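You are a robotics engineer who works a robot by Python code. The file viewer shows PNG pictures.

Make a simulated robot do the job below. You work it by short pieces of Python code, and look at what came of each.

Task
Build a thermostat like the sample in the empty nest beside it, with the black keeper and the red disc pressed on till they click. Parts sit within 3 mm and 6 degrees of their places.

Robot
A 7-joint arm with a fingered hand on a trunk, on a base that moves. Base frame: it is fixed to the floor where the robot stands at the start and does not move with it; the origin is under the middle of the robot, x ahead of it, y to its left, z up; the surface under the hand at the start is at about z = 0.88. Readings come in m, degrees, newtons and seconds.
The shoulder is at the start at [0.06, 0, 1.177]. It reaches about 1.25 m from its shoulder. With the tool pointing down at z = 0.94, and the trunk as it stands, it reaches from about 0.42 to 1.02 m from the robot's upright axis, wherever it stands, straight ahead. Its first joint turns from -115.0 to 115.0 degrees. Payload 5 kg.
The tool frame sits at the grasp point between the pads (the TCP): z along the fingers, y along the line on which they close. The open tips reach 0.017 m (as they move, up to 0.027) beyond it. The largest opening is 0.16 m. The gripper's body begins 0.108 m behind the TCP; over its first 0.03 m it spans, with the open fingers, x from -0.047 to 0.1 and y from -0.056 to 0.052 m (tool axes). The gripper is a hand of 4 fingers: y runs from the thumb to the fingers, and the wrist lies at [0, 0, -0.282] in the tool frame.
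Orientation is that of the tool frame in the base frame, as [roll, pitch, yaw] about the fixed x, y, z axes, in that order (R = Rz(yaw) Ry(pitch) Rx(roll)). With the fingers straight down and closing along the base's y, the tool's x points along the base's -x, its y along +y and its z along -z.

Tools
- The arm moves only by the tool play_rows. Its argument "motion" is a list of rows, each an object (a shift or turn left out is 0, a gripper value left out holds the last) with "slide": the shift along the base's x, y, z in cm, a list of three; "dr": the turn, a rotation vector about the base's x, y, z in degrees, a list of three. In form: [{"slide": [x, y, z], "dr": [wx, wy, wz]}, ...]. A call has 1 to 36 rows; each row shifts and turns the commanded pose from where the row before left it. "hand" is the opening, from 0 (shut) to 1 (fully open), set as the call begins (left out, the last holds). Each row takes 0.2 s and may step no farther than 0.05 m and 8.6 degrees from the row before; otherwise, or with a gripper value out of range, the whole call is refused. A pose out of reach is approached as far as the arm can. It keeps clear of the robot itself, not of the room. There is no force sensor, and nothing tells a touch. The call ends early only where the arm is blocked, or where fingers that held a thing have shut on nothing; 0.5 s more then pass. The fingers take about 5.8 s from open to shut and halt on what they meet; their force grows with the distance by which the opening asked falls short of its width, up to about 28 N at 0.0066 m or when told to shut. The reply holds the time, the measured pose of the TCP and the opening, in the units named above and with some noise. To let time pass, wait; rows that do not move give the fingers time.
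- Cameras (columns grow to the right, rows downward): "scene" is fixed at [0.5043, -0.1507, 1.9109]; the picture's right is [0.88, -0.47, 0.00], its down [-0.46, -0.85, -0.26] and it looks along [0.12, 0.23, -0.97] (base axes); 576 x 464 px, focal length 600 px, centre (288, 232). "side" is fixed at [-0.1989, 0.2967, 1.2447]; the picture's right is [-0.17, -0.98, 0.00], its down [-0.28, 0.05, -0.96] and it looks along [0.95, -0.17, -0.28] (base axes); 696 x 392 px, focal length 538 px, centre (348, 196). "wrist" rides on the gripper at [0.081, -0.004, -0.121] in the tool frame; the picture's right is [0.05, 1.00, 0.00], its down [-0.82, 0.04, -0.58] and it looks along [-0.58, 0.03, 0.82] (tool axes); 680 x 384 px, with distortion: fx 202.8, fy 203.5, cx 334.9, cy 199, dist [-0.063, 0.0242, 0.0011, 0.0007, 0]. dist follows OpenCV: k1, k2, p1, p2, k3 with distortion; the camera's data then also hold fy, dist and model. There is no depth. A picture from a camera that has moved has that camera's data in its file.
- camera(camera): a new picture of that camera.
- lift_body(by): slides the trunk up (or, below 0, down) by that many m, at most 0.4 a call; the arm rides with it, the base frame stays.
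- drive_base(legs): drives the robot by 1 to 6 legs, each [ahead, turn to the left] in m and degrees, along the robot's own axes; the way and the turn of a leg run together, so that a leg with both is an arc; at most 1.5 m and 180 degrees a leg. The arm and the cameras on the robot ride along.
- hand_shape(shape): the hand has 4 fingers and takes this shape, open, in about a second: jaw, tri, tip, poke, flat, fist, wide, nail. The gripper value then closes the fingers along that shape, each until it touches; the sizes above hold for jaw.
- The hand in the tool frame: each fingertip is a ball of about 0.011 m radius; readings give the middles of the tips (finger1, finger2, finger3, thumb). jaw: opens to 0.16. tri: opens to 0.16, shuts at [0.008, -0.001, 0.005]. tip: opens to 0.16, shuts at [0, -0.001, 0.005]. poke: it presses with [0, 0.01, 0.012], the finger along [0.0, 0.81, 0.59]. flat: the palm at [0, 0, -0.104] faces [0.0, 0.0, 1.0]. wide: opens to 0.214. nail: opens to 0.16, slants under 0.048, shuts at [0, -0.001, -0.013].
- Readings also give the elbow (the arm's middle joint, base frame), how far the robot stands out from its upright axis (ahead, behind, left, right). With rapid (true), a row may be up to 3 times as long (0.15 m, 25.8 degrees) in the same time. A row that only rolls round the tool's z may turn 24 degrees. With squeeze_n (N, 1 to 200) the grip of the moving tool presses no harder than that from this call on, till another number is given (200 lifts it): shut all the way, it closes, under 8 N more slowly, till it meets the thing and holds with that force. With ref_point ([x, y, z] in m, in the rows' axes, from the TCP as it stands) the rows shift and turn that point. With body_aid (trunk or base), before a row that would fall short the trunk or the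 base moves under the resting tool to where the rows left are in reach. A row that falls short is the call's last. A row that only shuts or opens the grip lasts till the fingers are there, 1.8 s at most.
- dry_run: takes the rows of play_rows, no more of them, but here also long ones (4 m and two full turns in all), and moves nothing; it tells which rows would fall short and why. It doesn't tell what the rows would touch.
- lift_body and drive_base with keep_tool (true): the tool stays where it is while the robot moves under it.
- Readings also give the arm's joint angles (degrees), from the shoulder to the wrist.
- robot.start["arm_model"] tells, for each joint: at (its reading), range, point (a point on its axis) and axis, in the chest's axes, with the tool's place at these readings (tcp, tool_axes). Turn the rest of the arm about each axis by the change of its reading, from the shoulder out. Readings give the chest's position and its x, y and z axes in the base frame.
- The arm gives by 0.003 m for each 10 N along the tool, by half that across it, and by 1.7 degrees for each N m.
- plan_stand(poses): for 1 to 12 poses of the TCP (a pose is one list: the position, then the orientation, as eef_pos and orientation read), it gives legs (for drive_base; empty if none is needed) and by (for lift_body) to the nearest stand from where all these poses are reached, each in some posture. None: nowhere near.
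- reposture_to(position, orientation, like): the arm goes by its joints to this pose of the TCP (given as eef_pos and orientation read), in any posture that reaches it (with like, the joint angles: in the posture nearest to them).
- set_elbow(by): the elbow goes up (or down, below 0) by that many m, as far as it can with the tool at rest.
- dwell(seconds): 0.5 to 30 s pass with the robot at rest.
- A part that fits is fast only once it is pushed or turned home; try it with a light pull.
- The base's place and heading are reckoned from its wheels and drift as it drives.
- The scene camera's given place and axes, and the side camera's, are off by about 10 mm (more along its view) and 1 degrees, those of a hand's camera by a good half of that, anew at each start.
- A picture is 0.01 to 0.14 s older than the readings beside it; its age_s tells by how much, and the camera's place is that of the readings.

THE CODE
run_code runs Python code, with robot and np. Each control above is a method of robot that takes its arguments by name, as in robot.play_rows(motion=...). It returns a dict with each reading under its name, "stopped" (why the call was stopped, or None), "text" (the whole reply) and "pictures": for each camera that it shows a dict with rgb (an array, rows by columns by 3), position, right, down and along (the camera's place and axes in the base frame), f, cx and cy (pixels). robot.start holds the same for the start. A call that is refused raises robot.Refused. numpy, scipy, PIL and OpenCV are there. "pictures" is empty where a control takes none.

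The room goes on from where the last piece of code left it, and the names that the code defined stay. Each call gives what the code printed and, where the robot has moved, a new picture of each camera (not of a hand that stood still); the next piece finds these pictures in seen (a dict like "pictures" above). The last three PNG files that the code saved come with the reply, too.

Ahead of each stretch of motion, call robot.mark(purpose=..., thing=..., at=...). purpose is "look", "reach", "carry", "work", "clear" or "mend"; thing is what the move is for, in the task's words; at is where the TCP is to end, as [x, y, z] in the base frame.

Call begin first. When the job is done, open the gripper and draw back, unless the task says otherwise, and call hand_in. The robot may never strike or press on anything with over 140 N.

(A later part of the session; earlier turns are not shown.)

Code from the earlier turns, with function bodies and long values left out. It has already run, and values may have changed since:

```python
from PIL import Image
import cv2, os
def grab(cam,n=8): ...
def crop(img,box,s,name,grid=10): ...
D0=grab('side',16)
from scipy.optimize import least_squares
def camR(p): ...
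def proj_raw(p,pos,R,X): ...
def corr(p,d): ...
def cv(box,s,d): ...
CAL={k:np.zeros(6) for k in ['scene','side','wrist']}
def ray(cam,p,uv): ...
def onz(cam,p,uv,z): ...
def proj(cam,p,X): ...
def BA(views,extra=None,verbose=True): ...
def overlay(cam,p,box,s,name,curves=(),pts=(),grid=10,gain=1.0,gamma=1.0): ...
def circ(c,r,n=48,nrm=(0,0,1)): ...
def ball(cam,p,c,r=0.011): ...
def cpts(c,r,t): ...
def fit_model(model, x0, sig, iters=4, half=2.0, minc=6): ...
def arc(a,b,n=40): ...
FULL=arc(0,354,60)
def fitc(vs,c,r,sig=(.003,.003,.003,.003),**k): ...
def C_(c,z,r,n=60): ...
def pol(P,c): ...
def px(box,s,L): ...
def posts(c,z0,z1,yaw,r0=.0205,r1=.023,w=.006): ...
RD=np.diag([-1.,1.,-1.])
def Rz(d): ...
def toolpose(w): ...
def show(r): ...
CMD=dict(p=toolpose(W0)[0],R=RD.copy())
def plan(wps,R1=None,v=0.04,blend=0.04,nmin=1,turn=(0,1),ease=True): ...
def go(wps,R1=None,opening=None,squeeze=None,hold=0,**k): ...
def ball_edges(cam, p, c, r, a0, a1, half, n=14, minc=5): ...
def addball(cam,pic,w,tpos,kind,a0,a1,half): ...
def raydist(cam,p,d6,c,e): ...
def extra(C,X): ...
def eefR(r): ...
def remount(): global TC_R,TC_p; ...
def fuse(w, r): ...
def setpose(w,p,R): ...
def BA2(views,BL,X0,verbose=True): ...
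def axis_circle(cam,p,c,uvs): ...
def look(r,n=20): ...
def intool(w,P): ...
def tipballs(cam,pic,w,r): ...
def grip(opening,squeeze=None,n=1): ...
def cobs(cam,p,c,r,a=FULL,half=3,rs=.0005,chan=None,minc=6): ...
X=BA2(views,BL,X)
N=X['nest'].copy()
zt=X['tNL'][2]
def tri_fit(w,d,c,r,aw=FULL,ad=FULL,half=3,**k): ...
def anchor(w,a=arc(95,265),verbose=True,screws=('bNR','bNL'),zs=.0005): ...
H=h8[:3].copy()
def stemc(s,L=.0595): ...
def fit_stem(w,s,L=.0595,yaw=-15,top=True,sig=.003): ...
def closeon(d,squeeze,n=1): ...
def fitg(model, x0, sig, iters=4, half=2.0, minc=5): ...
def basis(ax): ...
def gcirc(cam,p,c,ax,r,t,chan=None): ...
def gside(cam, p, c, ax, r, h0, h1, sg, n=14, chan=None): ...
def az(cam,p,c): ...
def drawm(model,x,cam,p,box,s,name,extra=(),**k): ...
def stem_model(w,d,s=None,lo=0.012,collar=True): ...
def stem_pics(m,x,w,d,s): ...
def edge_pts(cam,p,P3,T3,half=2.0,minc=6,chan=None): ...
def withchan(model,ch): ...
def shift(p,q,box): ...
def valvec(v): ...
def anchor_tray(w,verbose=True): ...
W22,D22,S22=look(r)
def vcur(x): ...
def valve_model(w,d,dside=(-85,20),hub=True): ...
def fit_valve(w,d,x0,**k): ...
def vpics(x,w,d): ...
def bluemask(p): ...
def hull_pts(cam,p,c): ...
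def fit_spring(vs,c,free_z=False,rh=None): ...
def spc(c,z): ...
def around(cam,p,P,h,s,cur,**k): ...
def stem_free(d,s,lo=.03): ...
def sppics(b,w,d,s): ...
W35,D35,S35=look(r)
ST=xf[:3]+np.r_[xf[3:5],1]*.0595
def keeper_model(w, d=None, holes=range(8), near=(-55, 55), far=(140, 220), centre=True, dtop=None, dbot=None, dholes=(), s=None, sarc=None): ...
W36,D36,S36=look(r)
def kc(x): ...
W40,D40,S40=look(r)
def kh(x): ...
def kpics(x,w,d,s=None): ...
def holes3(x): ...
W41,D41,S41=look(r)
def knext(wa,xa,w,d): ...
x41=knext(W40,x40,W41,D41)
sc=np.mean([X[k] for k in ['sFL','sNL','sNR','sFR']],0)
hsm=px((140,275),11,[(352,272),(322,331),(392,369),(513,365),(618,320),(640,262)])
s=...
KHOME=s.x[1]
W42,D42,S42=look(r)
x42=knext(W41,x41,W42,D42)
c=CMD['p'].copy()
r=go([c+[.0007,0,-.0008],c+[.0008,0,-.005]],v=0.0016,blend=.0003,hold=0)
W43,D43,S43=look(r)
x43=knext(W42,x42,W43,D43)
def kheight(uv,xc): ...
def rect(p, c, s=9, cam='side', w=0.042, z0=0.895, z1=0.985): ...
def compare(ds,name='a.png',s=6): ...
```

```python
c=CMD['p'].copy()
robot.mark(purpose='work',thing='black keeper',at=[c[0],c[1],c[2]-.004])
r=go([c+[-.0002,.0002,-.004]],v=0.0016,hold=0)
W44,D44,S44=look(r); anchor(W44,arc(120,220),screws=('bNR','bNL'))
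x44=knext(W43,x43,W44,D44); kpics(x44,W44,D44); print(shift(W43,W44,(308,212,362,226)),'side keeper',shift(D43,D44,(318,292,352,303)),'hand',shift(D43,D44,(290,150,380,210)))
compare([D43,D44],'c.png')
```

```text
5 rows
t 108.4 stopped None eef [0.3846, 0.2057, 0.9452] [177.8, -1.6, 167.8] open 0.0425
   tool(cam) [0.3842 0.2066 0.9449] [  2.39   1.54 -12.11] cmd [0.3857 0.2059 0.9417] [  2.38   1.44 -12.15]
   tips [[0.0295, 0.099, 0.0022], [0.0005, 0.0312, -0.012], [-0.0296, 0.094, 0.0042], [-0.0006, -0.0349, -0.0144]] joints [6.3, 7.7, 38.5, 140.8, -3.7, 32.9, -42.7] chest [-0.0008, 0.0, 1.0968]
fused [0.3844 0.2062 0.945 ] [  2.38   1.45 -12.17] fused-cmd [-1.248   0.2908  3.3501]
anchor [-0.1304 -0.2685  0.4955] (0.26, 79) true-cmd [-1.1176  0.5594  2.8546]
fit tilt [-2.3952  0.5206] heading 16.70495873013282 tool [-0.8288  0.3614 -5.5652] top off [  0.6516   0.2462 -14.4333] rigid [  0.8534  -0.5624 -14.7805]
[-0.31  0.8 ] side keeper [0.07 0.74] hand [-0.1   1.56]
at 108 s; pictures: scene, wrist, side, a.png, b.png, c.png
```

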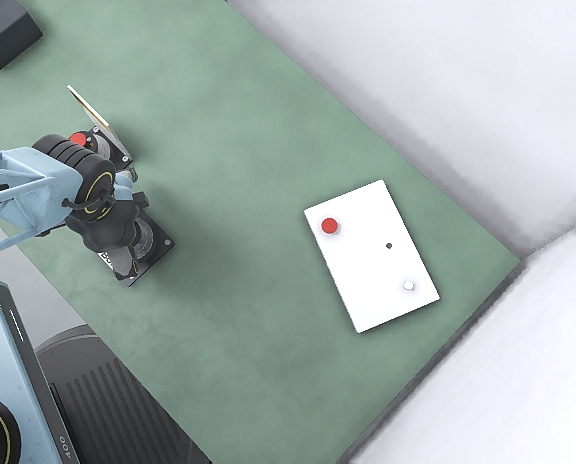

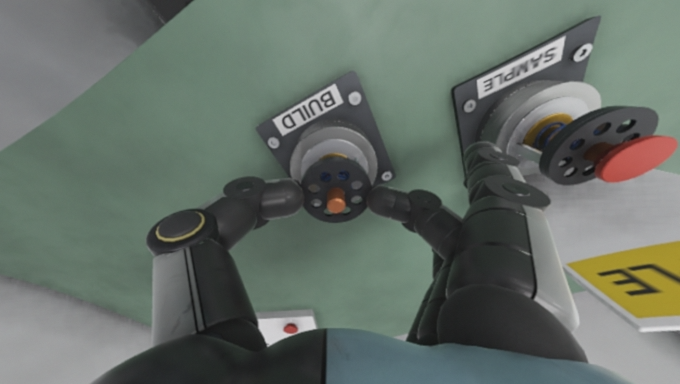

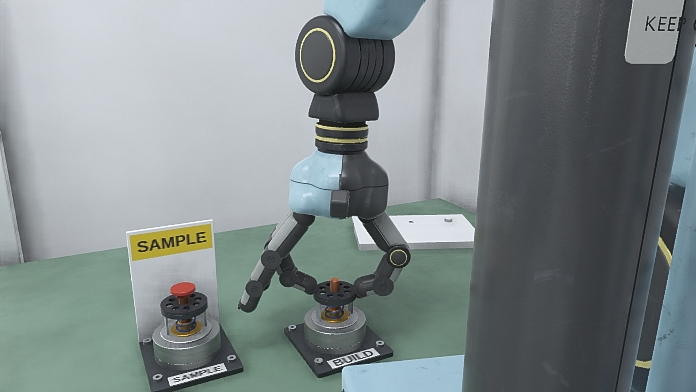

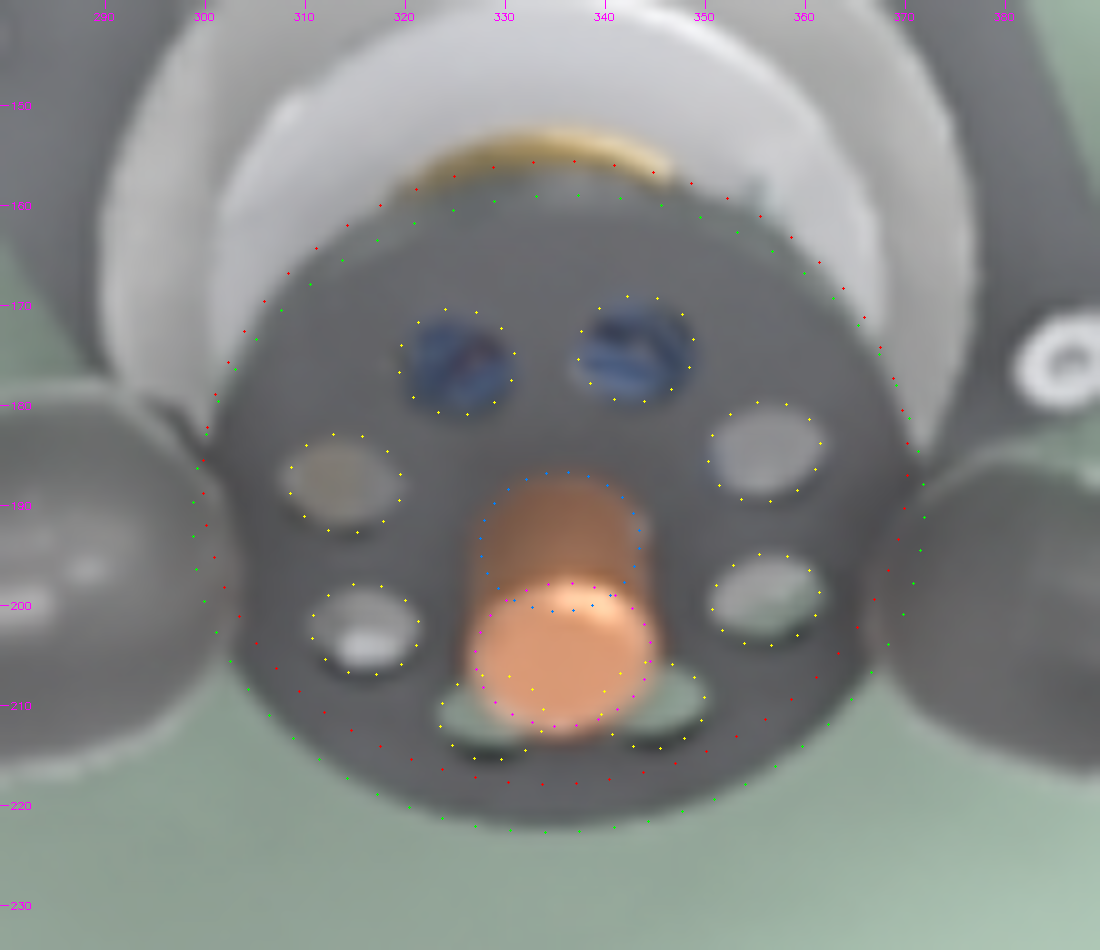

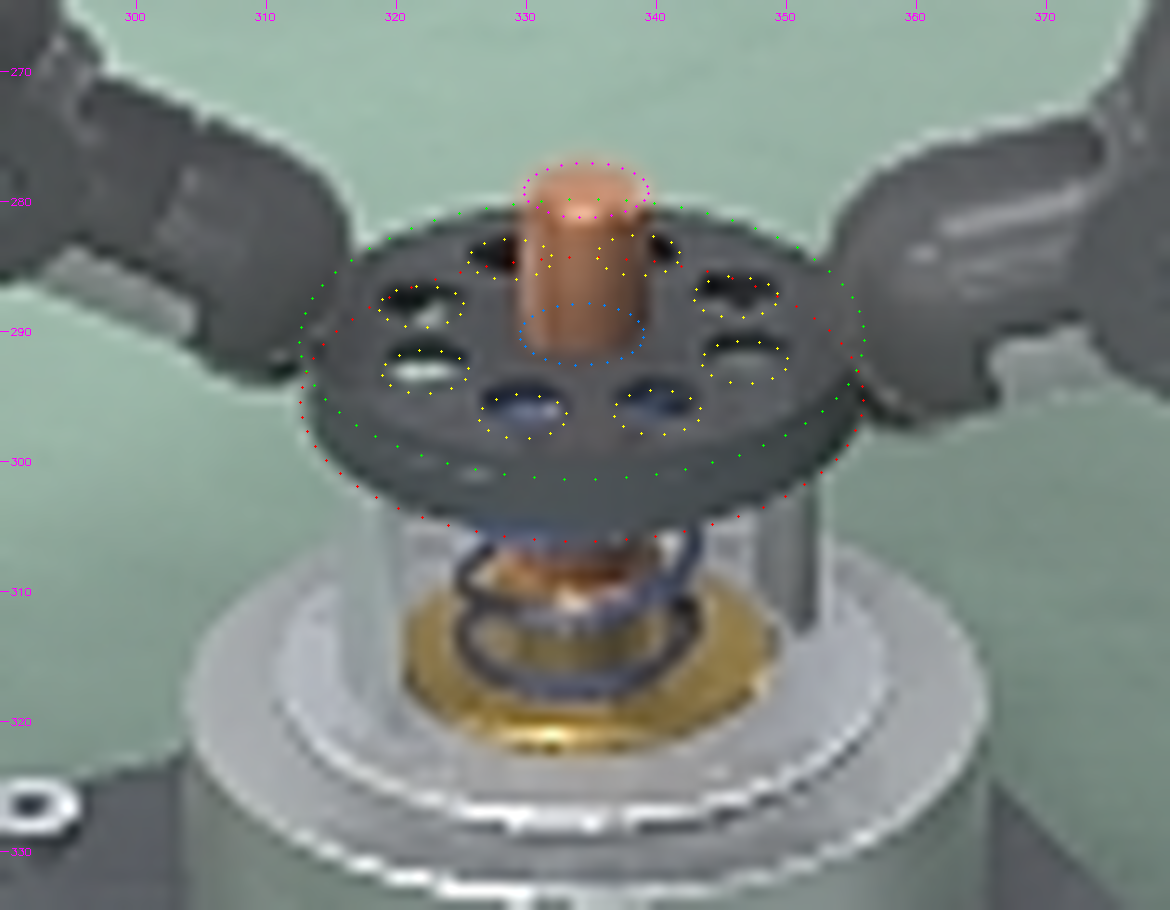

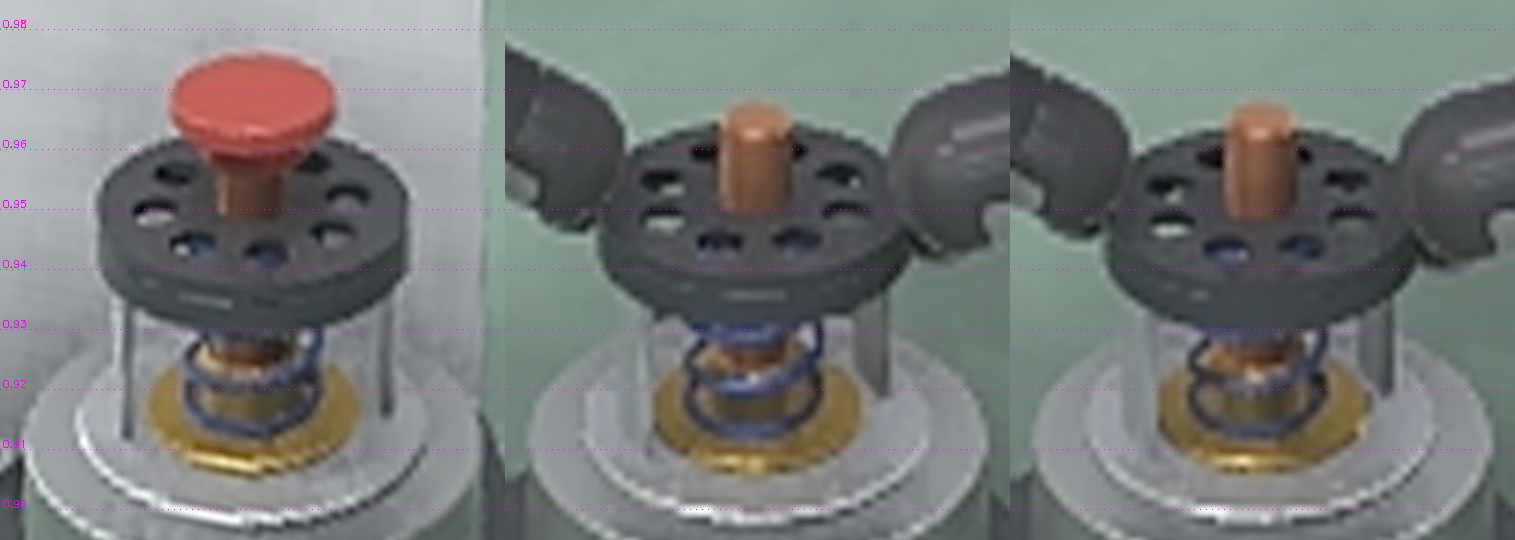

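```python
c=CMD['p'].copy()
robot.mark(purpose='work',thing='black keeper',at=[c[0],c[1],c[2]+.008])
r=go([c+[0,0,-.003]],v=0.002,hold=0)
W45,D45,S45=look(r); anchor(W45,arc(120,220),screws=('bNR','bNL'))
def mv(a,b): print('keeper',shift(a,b,(318,292,352,303)),'flange',shift(a,b,(322,325,346,331)),'stem',shift(a,b,(329,274,340,284)),'hand',shift(a,b,(290,150,380,210)))
mv(D44,D45)
r=go([c+[0,0,.008]],v=0.003,hold=0)
W46,D46,S46=look(r); anchor(W46,arc(120,220),screws=('bNR','bNL'))
mv(D45,D46)
compare([D45,D46],'c.png')
```

```text
2 rows
t 109.0 stopped None eef [0.3855, 0.2058, 0.9437] [177.7, -1.5, 167.8] open 0.0435
   tool(cam) [0.3849 0.2048 0.9435] [  2.44   1.46 -12.31] cmd [0.3857 0.2059 0.9387] [  2.38   1.44 -12.15]
   tips [[0.0295, 0.099, 0.0022], [0.0004, 0.0313, -0.0123], [-0.0296, 0.094, 0.0042], [-0.0006, -0.0349, -0.0144]] joints [6.3, 7.8, 38.5, 140.9, -3.8, 32.7, -42.6] chest [-0.0013, 0.0004, 1.0967]
fused [0.3852 0.2053 0.9436] [  2.44   1.35 -12.27] fused-cmd [-0.4713 -0.5611  4.9047]
anchor [ 0.6854 -0.9096 -0.1532] (0.19, 78) true-cmd [-1.1567  0.3484  5.0579]
keeper [-0.02  0.01] flange [0.   0.01] stem [0.01 0.1 ] hand [0.41 0.76]
7 rows
t 110.5 stopped None eef [0.3838, 0.2078, 0.9479] [177.8, -1.8, 167.8] open 0.0406
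   tool(cam) [0.3841 0.2073 0.9461] [  2.44   1.58 -12.23] cmd [0.3857 0.2059 0.9497] [  2.38   1.44 -12.15]
   tips [[0.0295, 0.099, 0.0022], [0.0004, 0.0317, -0.0107], [-0.0296, 0.094, 0.0042], [0.0006, -0.034, -0.0136]] joints [6.5, 7.3, 38.6, 140.8, -3.1, 33.4, -43.3] chest [0.0001, 0.0003, 1.097]
fused [0.384  0.2075 0.947 ] [  2.41   1.57 -12.23] fused-cmd [-1.6905  1.6655 -2.6749]
anchor [-0.3192  1.1708  0.3494] (0.33, 82) true-cmd [-1.3713  0.4947 -3.0244]
keeper [-0.6  0. ] flange [0.14 0.07] stem [-0.5 -0.3] hand [-0.32 -2.61]
at 111 s; pictures: scene, wrist, side, c.png
```

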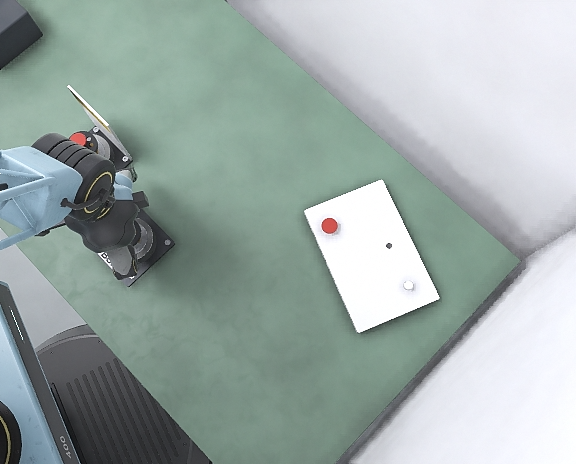

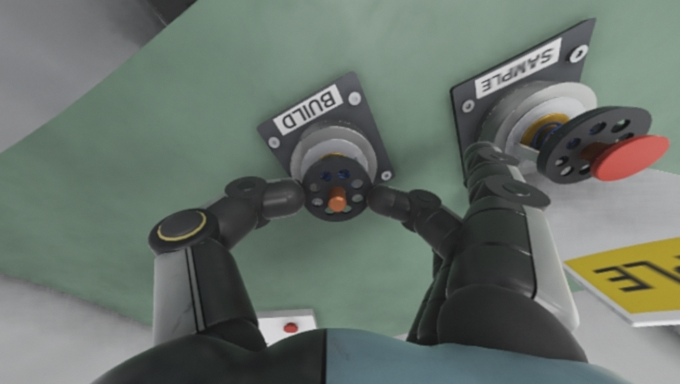

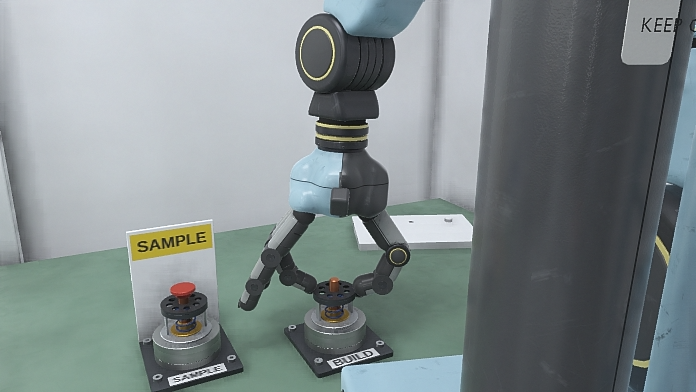

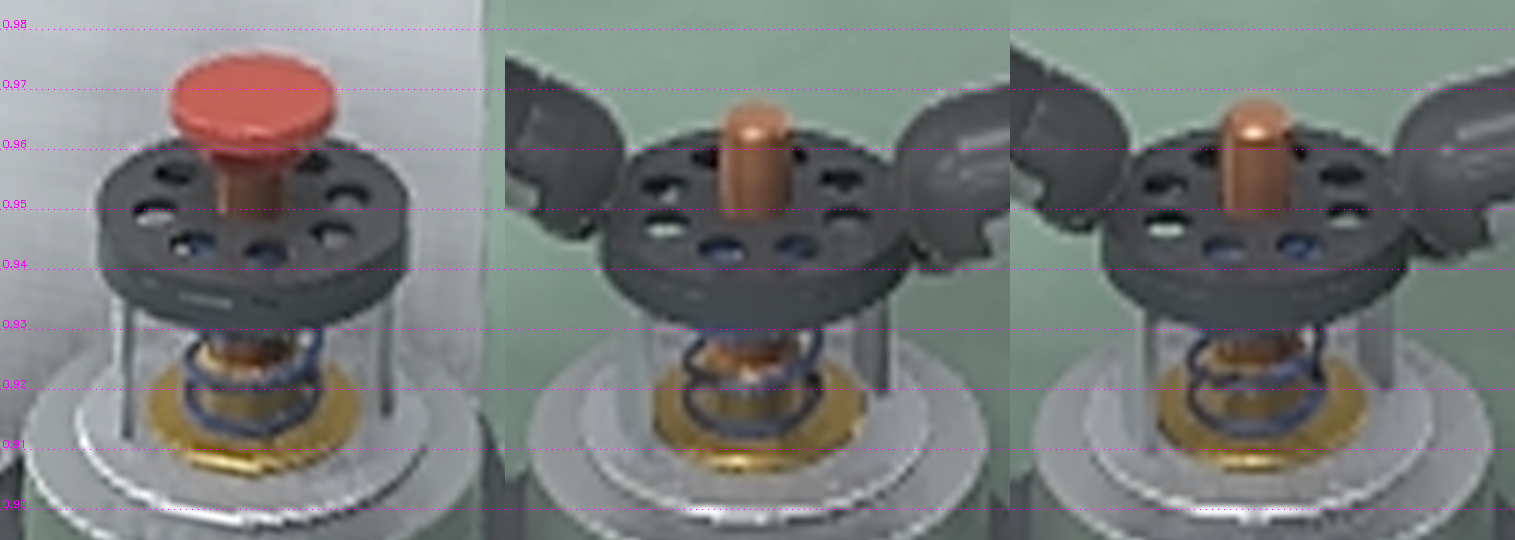

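```python
c=CMD['p'].copy()
robot.mark(purpose='clear',thing='black keeper',at=[c[0],c[1],0.99])
r=grip(0.054)
RDs=np.r_[X['red'][:2],zt]
robot.mark(purpose='reach',thing='red disc',at=[RDs[0],RDs[1],zt])
r=go([[c[0],c[1],1.02],[RDs[0],RDs[1]-.001,0.99],[RDs[0],RDs[1]-.001,0.925]],Rz(-30)@RD,blend=[0.035,0.035],v=0.036,hold=0,turn=(0.12,0.85))
W47,D47,S47=look(r); anchor_tray(W47)
RE=(1,-.5,-.5)
x,q=fitc([('wrist',W47,FULL,RE)],RDs+[0,0,.007],.0142,sig=(.003,.003,1e-6,.001),half=3); print(x,q,intool(W47,x)*1000); xr=x
def rc(t,ax=(0,0,1)):
    ax=basis(ax)[2]; t=np.array(t[:3]); return [circ(t,.014,40,ax),circ(t-ax*.003,.014,40,ax),circ(t-ax*.0085,.009,30,ax)]
overlay('wrist',W47,(270,130,400,225),9,'a.png',rc(np.r_[x[:2],zt+.0085]),gain=1.1)
overlay('side',D47,(345,185,425,248),14,'b.png',rc(np.r_[x[:2],zt+.0085])+tipballs('side',D47,W47,r))
compare([D46,D47],'c.png')
```

```text
t 112.0 stopped None eef [0.3844, 0.2059, 0.9487] [177.8, -1.8, 167.8] open 0.0536
   tool(cam) [0.3847 0.2078 0.9477] [  2.39   1.62 -12.2 ] cmd [0.3857 0.2059 0.9497] [  2.38   1.44 -12.15]
   tips [[0.03, 0.1207, -0.012], [-0.0006, 0.0377, -0.007], [-0.0304, 0.123, -0.0129], [-0.0006, -0.0395, -0.0098]] joints [6.5, 7.1, 38.7, 140.7, -2.9, 33.5, -43.4] chest [-0.0, 0.0002, 1.097]
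16 rows
t 115.7 stopped None eef [0.6956, 0.0691, 0.9238] [-180.0, -0.1, 149.9] open 0.0544
   tool(cam) [0.6953 0.0696 0.9225] [ -0.03   0.12 -30.1 ] cmd [0.6955 0.0703 0.925 ] [  0.   0. -30.]
   tips [[0.0303, 0.123, -0.013], [-0.0006, 0.0377, -0.007], [-0.0299, 0.1238, -0.0153], [-0.0002, -0.0399, -0.0092]] joints [12.3, 32.3, 24.1, 105.9, -17.6, 45.8, -38.9] chest [0.0001, 0.0001, 1.0975]
fused [0.6955 0.0693 0.9232] [ -0.     0.11 -30.1 ] fused-cmd [-0.0621 -0.9449 -1.8296]
tray anchor [ 0.8113 -1.5705  0.1396] [(0.0, 31), (-0.0, 60), (0.09, 7), (-0.0, 52)] true [0.6946 0.0709 0.923 ] true-cmd [-0.8734  0.6256 -1.9692]
[0.6973 0.0714 0.8996 0.014 ] (0.32, 60) [-2.0704  1.7261 23.4022]
at 116 s; pictures: scene, wrist, side, a.png, b.png, c.png
```

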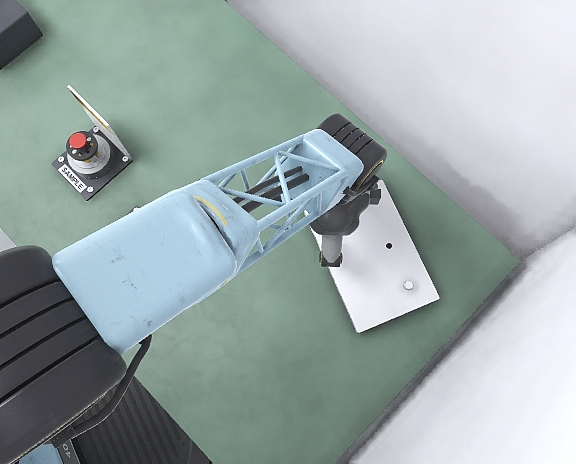

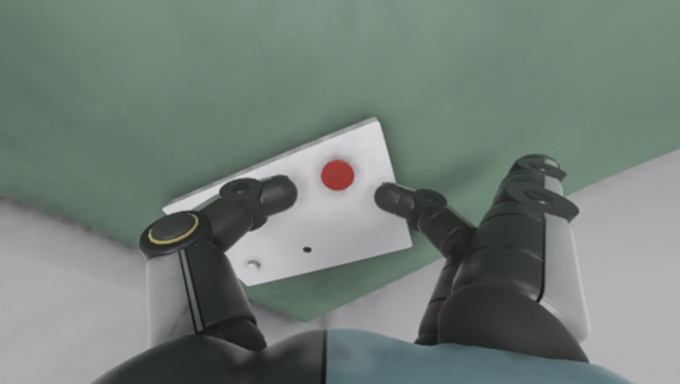

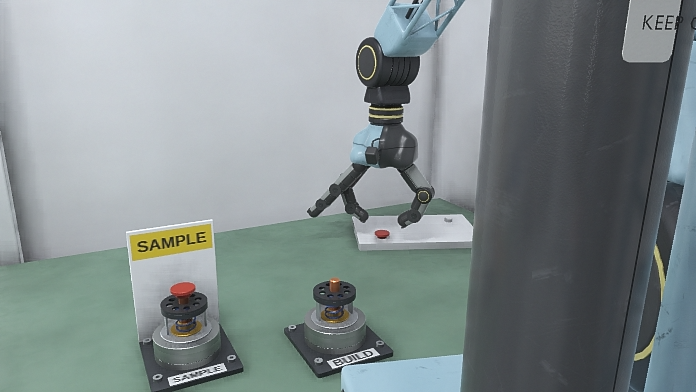

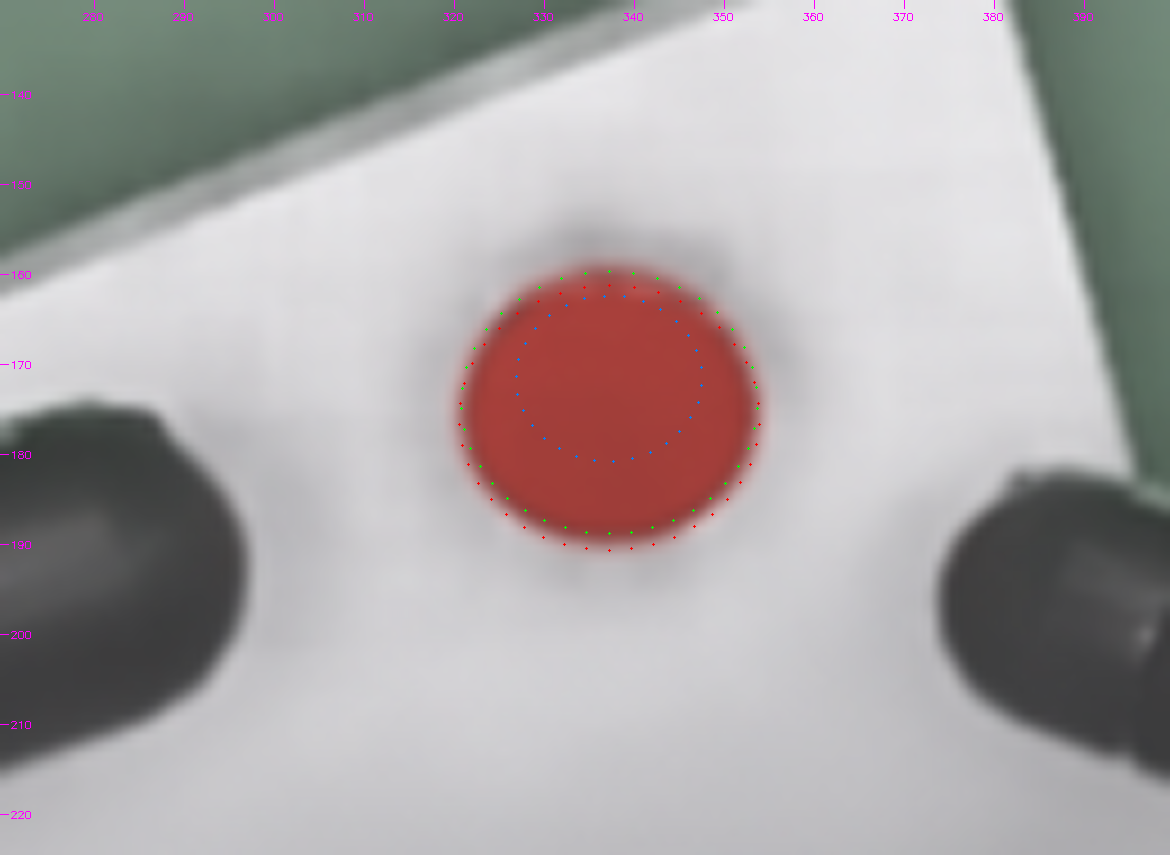

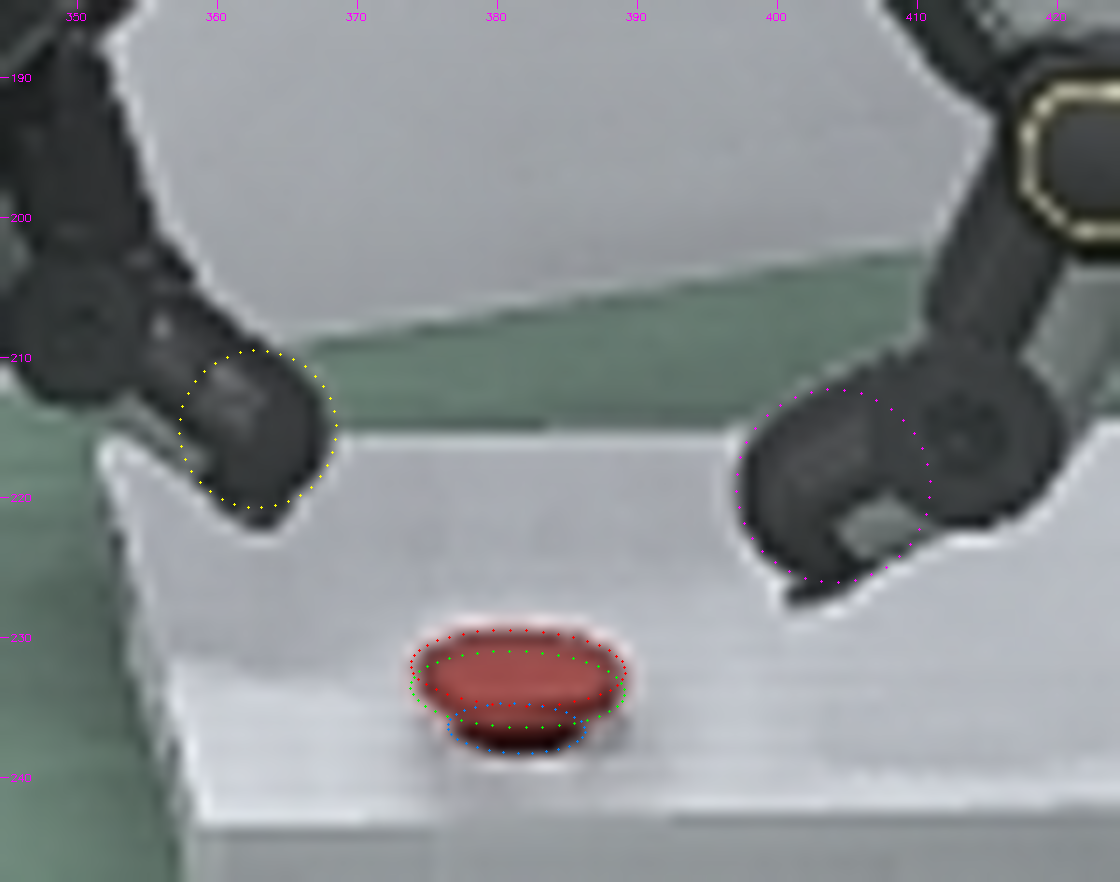

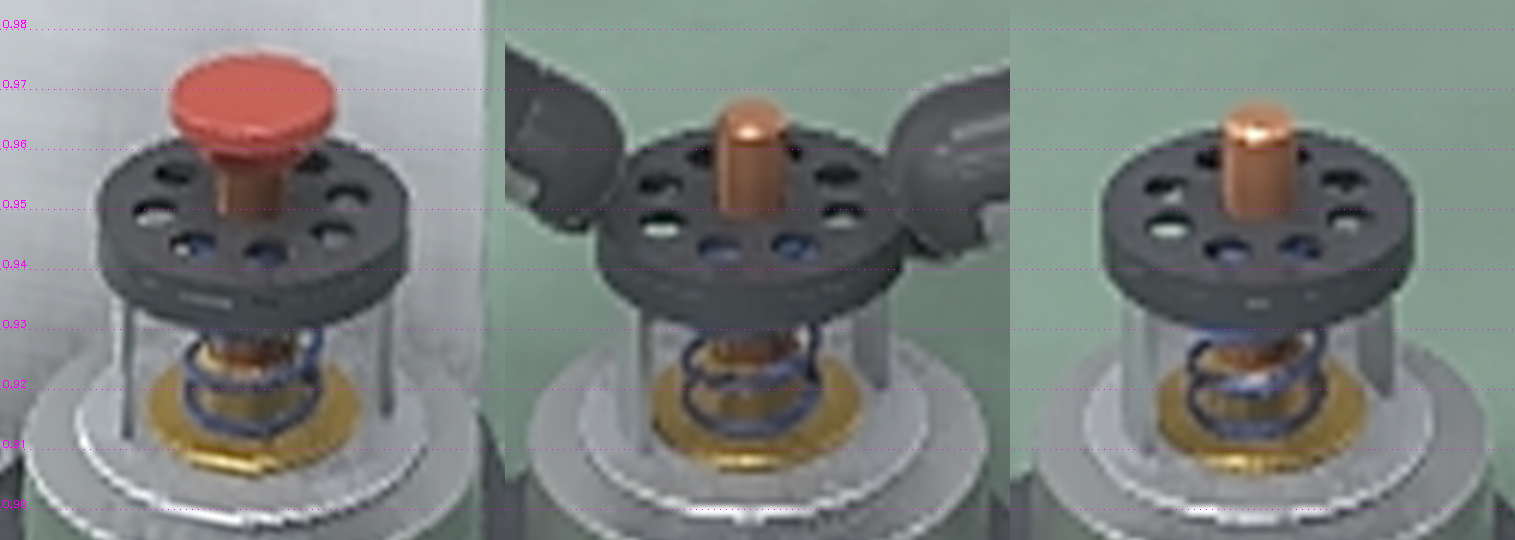

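```python
E=[fitc([(cam,w,FULL,RE)],RDs+[0,0,.007],.014,sig=(.003,.003,1e-6,.001),half=3)[0] for cam,w in (('wrist',W35),('wrist',W36),('wrist',W22),('scene',S40))]; print(np.array(E))
RDs[:2]=np.mean(E,0)[:2]
r=go([[RDs[0]+.0008,RDs[1]+.0005,zt+.004]],opening=0.036,v=0.007,hold=1)
W48,D48,S48=look(r); anchor_tray(W48)
x,q=fitc([('wrist',W48,FULL,RE)],RDs+[0,0,.007],.014,sig=(.003,.003,1e-6,.001),half=3); print(x,q,intool(W48,x)*1000); xr=x
overlay('wrist',W48,(270,145,400,230),9,'a.png',rc(np.r_[x[:2],zt+.0085])+tipballs('wrist',W48,W48,r),gain=1.1)
overlay('side',D48,(345,200,425,248),14,'b.png',rc(np.r_[x[:2],zt+.0085])+tipballs('side',D48,W48,r))
```

```text
[[0.6966 0.0716 0.8996 0.014 ]
 [0.6963 0.0715 0.8996 0.0142]
 [0.696  0.071  0.8996 0.0136]
 [0.6965 0.0719 0.8996 0.0137]]
8 rows
t 117.4 stopped None eef [0.6963, 0.0716, 0.8963] [179.9, 0.0, 149.8] open 0.0359
   tool(cam) [0.6964 0.0734 0.8954] [  0.06   0.15 -30.12] cmd [0.6972 0.072  0.8966] [  0.   0. -30.]
   tips [[0.0303, 0.121, -0.0124], [0.0, 0.029, -0.0119], [-0.0296, 0.1249, -0.0147], [-0.0004, -0.0308, -0.0136]] joints [11.3, 34.4, 23.1, 106.3, -18.8, 43.2, -37.8] chest [-0.0, 0.0002, 1.0975]
fused [0.6963 0.0725 0.8958] [  0.08   0.06 -30.16] fused-cmd [-0.8203  0.5085 -0.7885]
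tray anchor [ 0.1443 -0.0682 -0.1678] [(0.06, 30), (0.0, 55), (0.2, 4), (0.0, 24)] true [0.6962 0.0726 0.896 ] true-cmd [-0.9646  0.5766 -0.6208]
[0.6977 0.071  0.8996 0.0141] (0.32, 49) [-2.0842 -0.6162 -3.6244]
at 117 s; pictures: scene, wrist, side, a.png, b.png
```

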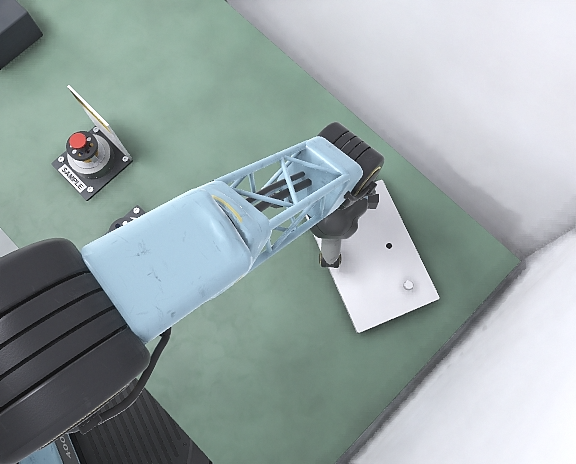

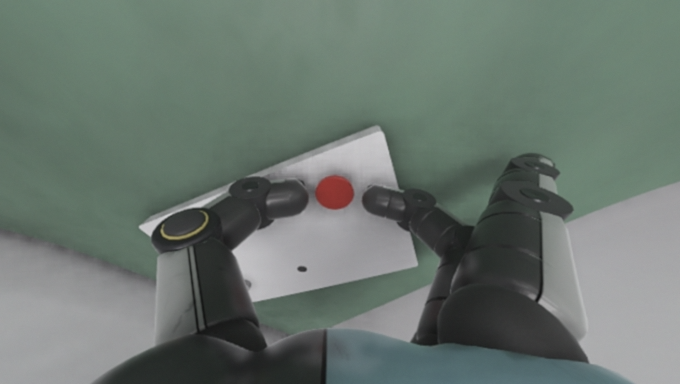

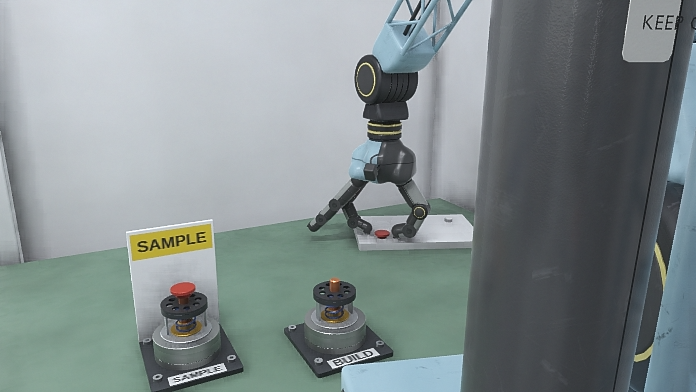

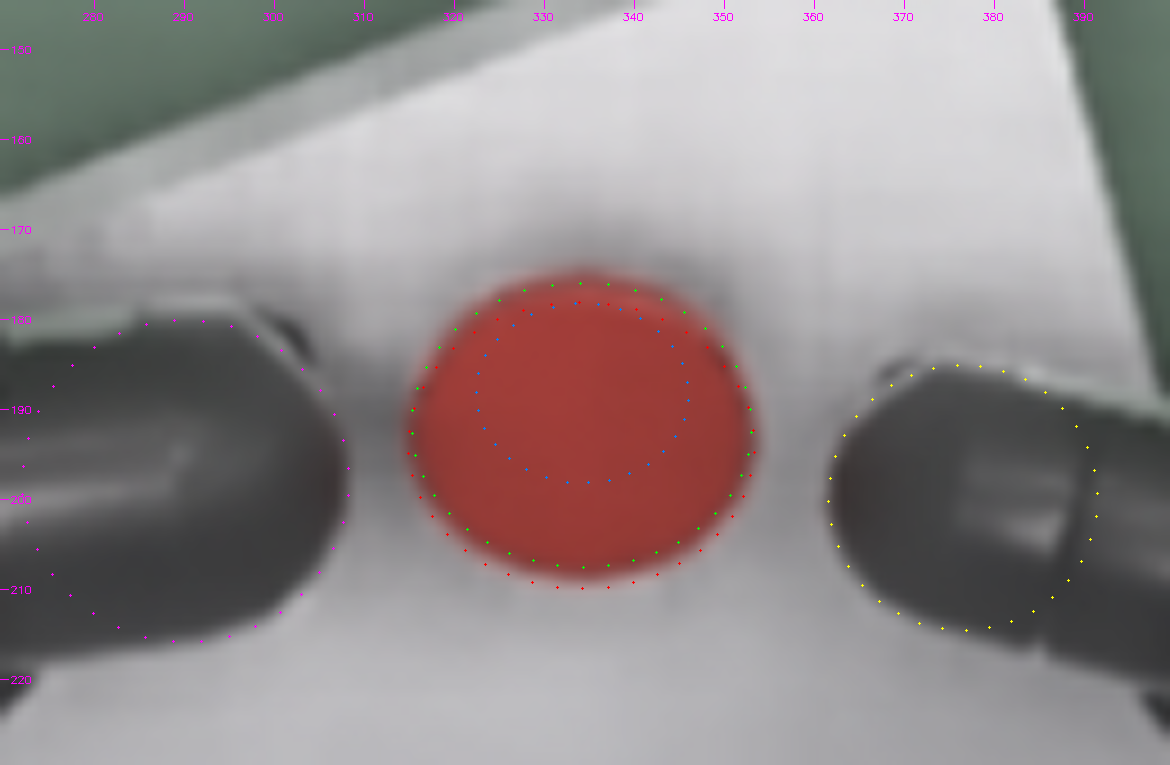

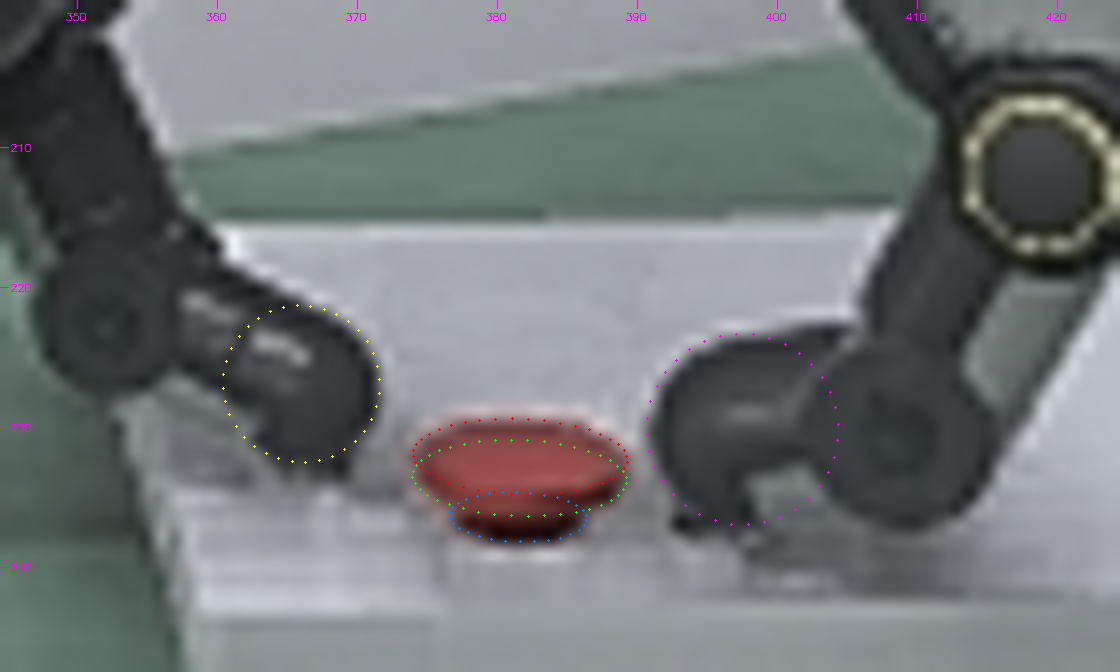

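```python
def red_curves(cam,p,t,ax,R,th,near=(-75,75),far=(105,255),n=24):
    a=az(cam,p,t); m=[]
    if near: m.append(gcirc(cam,p,t-ax*th,ax,R,arc(a+near[0],a+near[1],n),RE))
    if far: m.append(gcirc(cam,p,t,ax,R,arc(a+far[0],a+far[1],n),RE))
    return m
UP=np.array([0,0,1.])
vs=[('wrist',W35),('wrist',W36),('wrist',W22),('wrist',W48),('wrist',W47),('scene',S40),('side',D35)]
xr,per=fitg(lambda x:sum([red_curves(c,p,x[:3],UP,x[3],x[4]) for c,p in vs],[]),[RDs[0],RDs[1],zt+.0085,.014,.002],[.002]*3+[.001,.001]); print(xr,xr[2]-zt,per)
x,per=fitg(lambda x:red_curves('wrist',W48,np.r_[x,xr[2]],UP,xr[3],xr[4]),xr[:2],[.002,.002]); o=intool(W48,np.r_[x,xr[2]]); print(o*1000)
d=W48['tR']@np.array([o[0],o[1]+.0008,0])
r=go([CMD['p']+[.8*d[0],.8*d[1],-.002],CMD['p']+[.8*d[0],.8*d[1],zt-.0012-W48['tp'][2]]],v=0.002,blend=.0005,hold=1)
W49,D49,S49=look(r); anchor_tray(W49)
x,per=fitg(lambda x:red_curves('wrist',W49,np.r_[x,xr[2]],UP,xr[3],xr[4]),xr[:2],[.002,.002]); o=intool(W49,np.r_[x,xr[2]]); print(o*1000)
print('thumb',shift(W48,W49,(270,185,309,220)),'finger',shift(W48,W49,(361,186,400,215)))
overlay('wrist',W49,(270,145,400,230),9,'a.png',rc(np.r_[x[:2],xr[2]])+tipballs('wrist',W49,W49,r),gain=1.1)
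```

```text
[0.6964 0.0717 0.9015 0.0139 0.002 ] 0.008839154896604917 [(0.1, 24), (-0.05, 24), (0.59, 24), (-0.0, 24), (0.26, 22), (0.58, 7), (-0.25, 24), (0.19, 24), (-0.4, 24), (-0.11, 24), (-0.2, 24), (-0.2, 24), (0.3, 24), (-0.11, 24)]
[-0.859  -0.5578 -5.4617]
5 rows
t 118.9 stopped None eef [0.6976, 0.0726, 0.8921] [179.9, 0.0, 149.8] open 0.0364
   tool(cam) [0.697  0.0725 0.8905] [  0.01   0.08 -30.15] cmd [0.6979 0.0718 0.892 ] [  0.   0. -30.]
   tips [[0.0295, 0.1167, -0.0095], [0.0, 0.0275, -0.0117], [-0.0296, 0.1249, -0.0147], [-0.0004, -0.0308, -0.0136]] joints [11.1, 34.9, 22.9, 106.2, -19.0, 42.8, -37.7] chest [0.0001, 0.0002, 1.0975]
fused [0.6973 0.0726 0.8913] [  0.05   0.03 -30.18] fused-cmd [-0.5614  0.7405 -0.7501]
tray anchor [-0.2029 -0.1114  0.087 ] [(0.2, 30), (0.01, 54), (0.11, 5), (0.0, 19)] true [0.6975 0.0727 0.8912] true-cmd [-0.3585  0.8518 -0.8371]
[  0.1883  -1.3152 -10.2564]
thumb [0.09 0.16] finger [-0.    0.19]
at 119 s; pictures: scene, wrist, side, a.png
```

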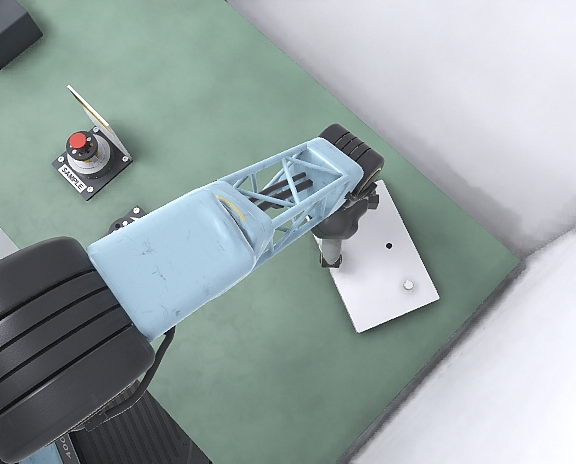

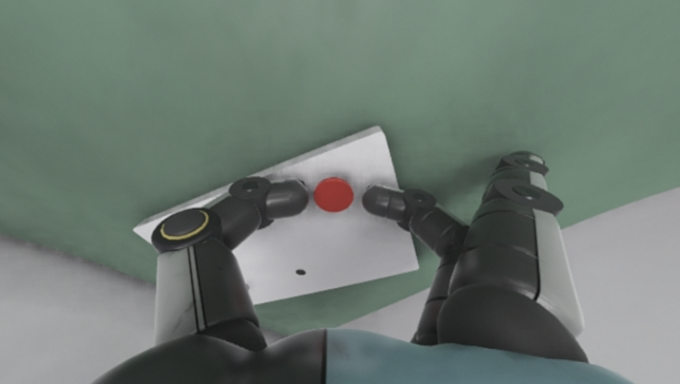

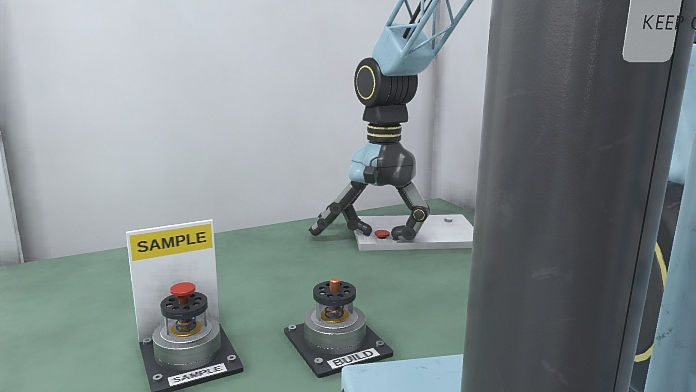

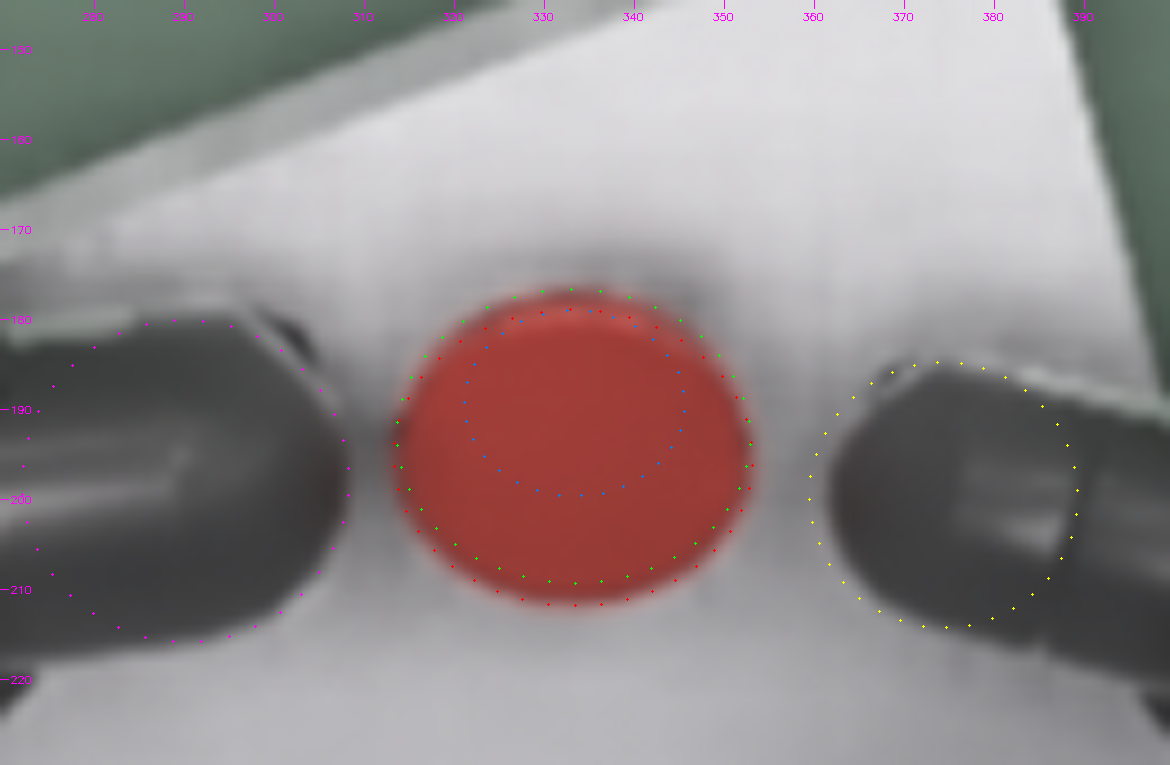

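```python
r=grip(0,5)
W50,D50,S50=look(r); anchor_tray(W50)
x,per=fitg(lambda x:red_curves('wrist',W50,np.r_[x,xr[2]],UP,xr[3],xr[4],(-60,60),(130,230)),xr[:2],[.002,.002]); RT=intool(W50,np.r_[x,xr[2]]); print(RT*1000,per)
overlay('wrist',W50,(270,145,400,230),9,'a.png',rc(np.r_[x[:2],xr[2]])+tipballs('wrist',W50,W50,r),gain=1.1)
overlay('side',D50,(345,200,425,248),14,'b.png',rc(np.r_[x[:2],xr[2]])+tipballs('side',D50,W50,r))
```

```text
t 120.2 stopped None eef [0.6974, 0.0728, 0.8917] [179.9, 0.0, 149.9] open 0.0239
   tool(cam) [0.6968 0.0727 0.89  ] [ -0.04   0.11 -30.14] cmd [0.6979 0.0718 0.892 ] [  0.   0. -30.]
   tips [[0.0299, 0.1161, -0.0078], [0.0002, 0.0203, -0.0121], [-0.0295, 0.1177, -0.008], [0.0009, -0.0264, -0.0139]] joints [11.1, 34.9, 22.9, 106.2, -19.0, 42.8, -37.7] chest [0.0001, 0.0002, 1.0975]
fused [0.6971 0.0727 0.8908] [  0.03   0.04 -30.12] fused-cmd [-0.7565  0.9012 -1.2148]
tray anchor [-0.2103 -0.0338  0.049 ] [(0.11, 26), (-0.1, 53), (0.2, 11), (-0.1, 24)] true [0.6973 0.0728 0.8908] true-cmd [-0.5463  0.935  -1.2639]
[ -0.0199  -1.7281 -10.6827] [(0.11, 24), (0.09, 24)]
at 120 s; pictures: scene, wrist, side, a.png, b.png
```

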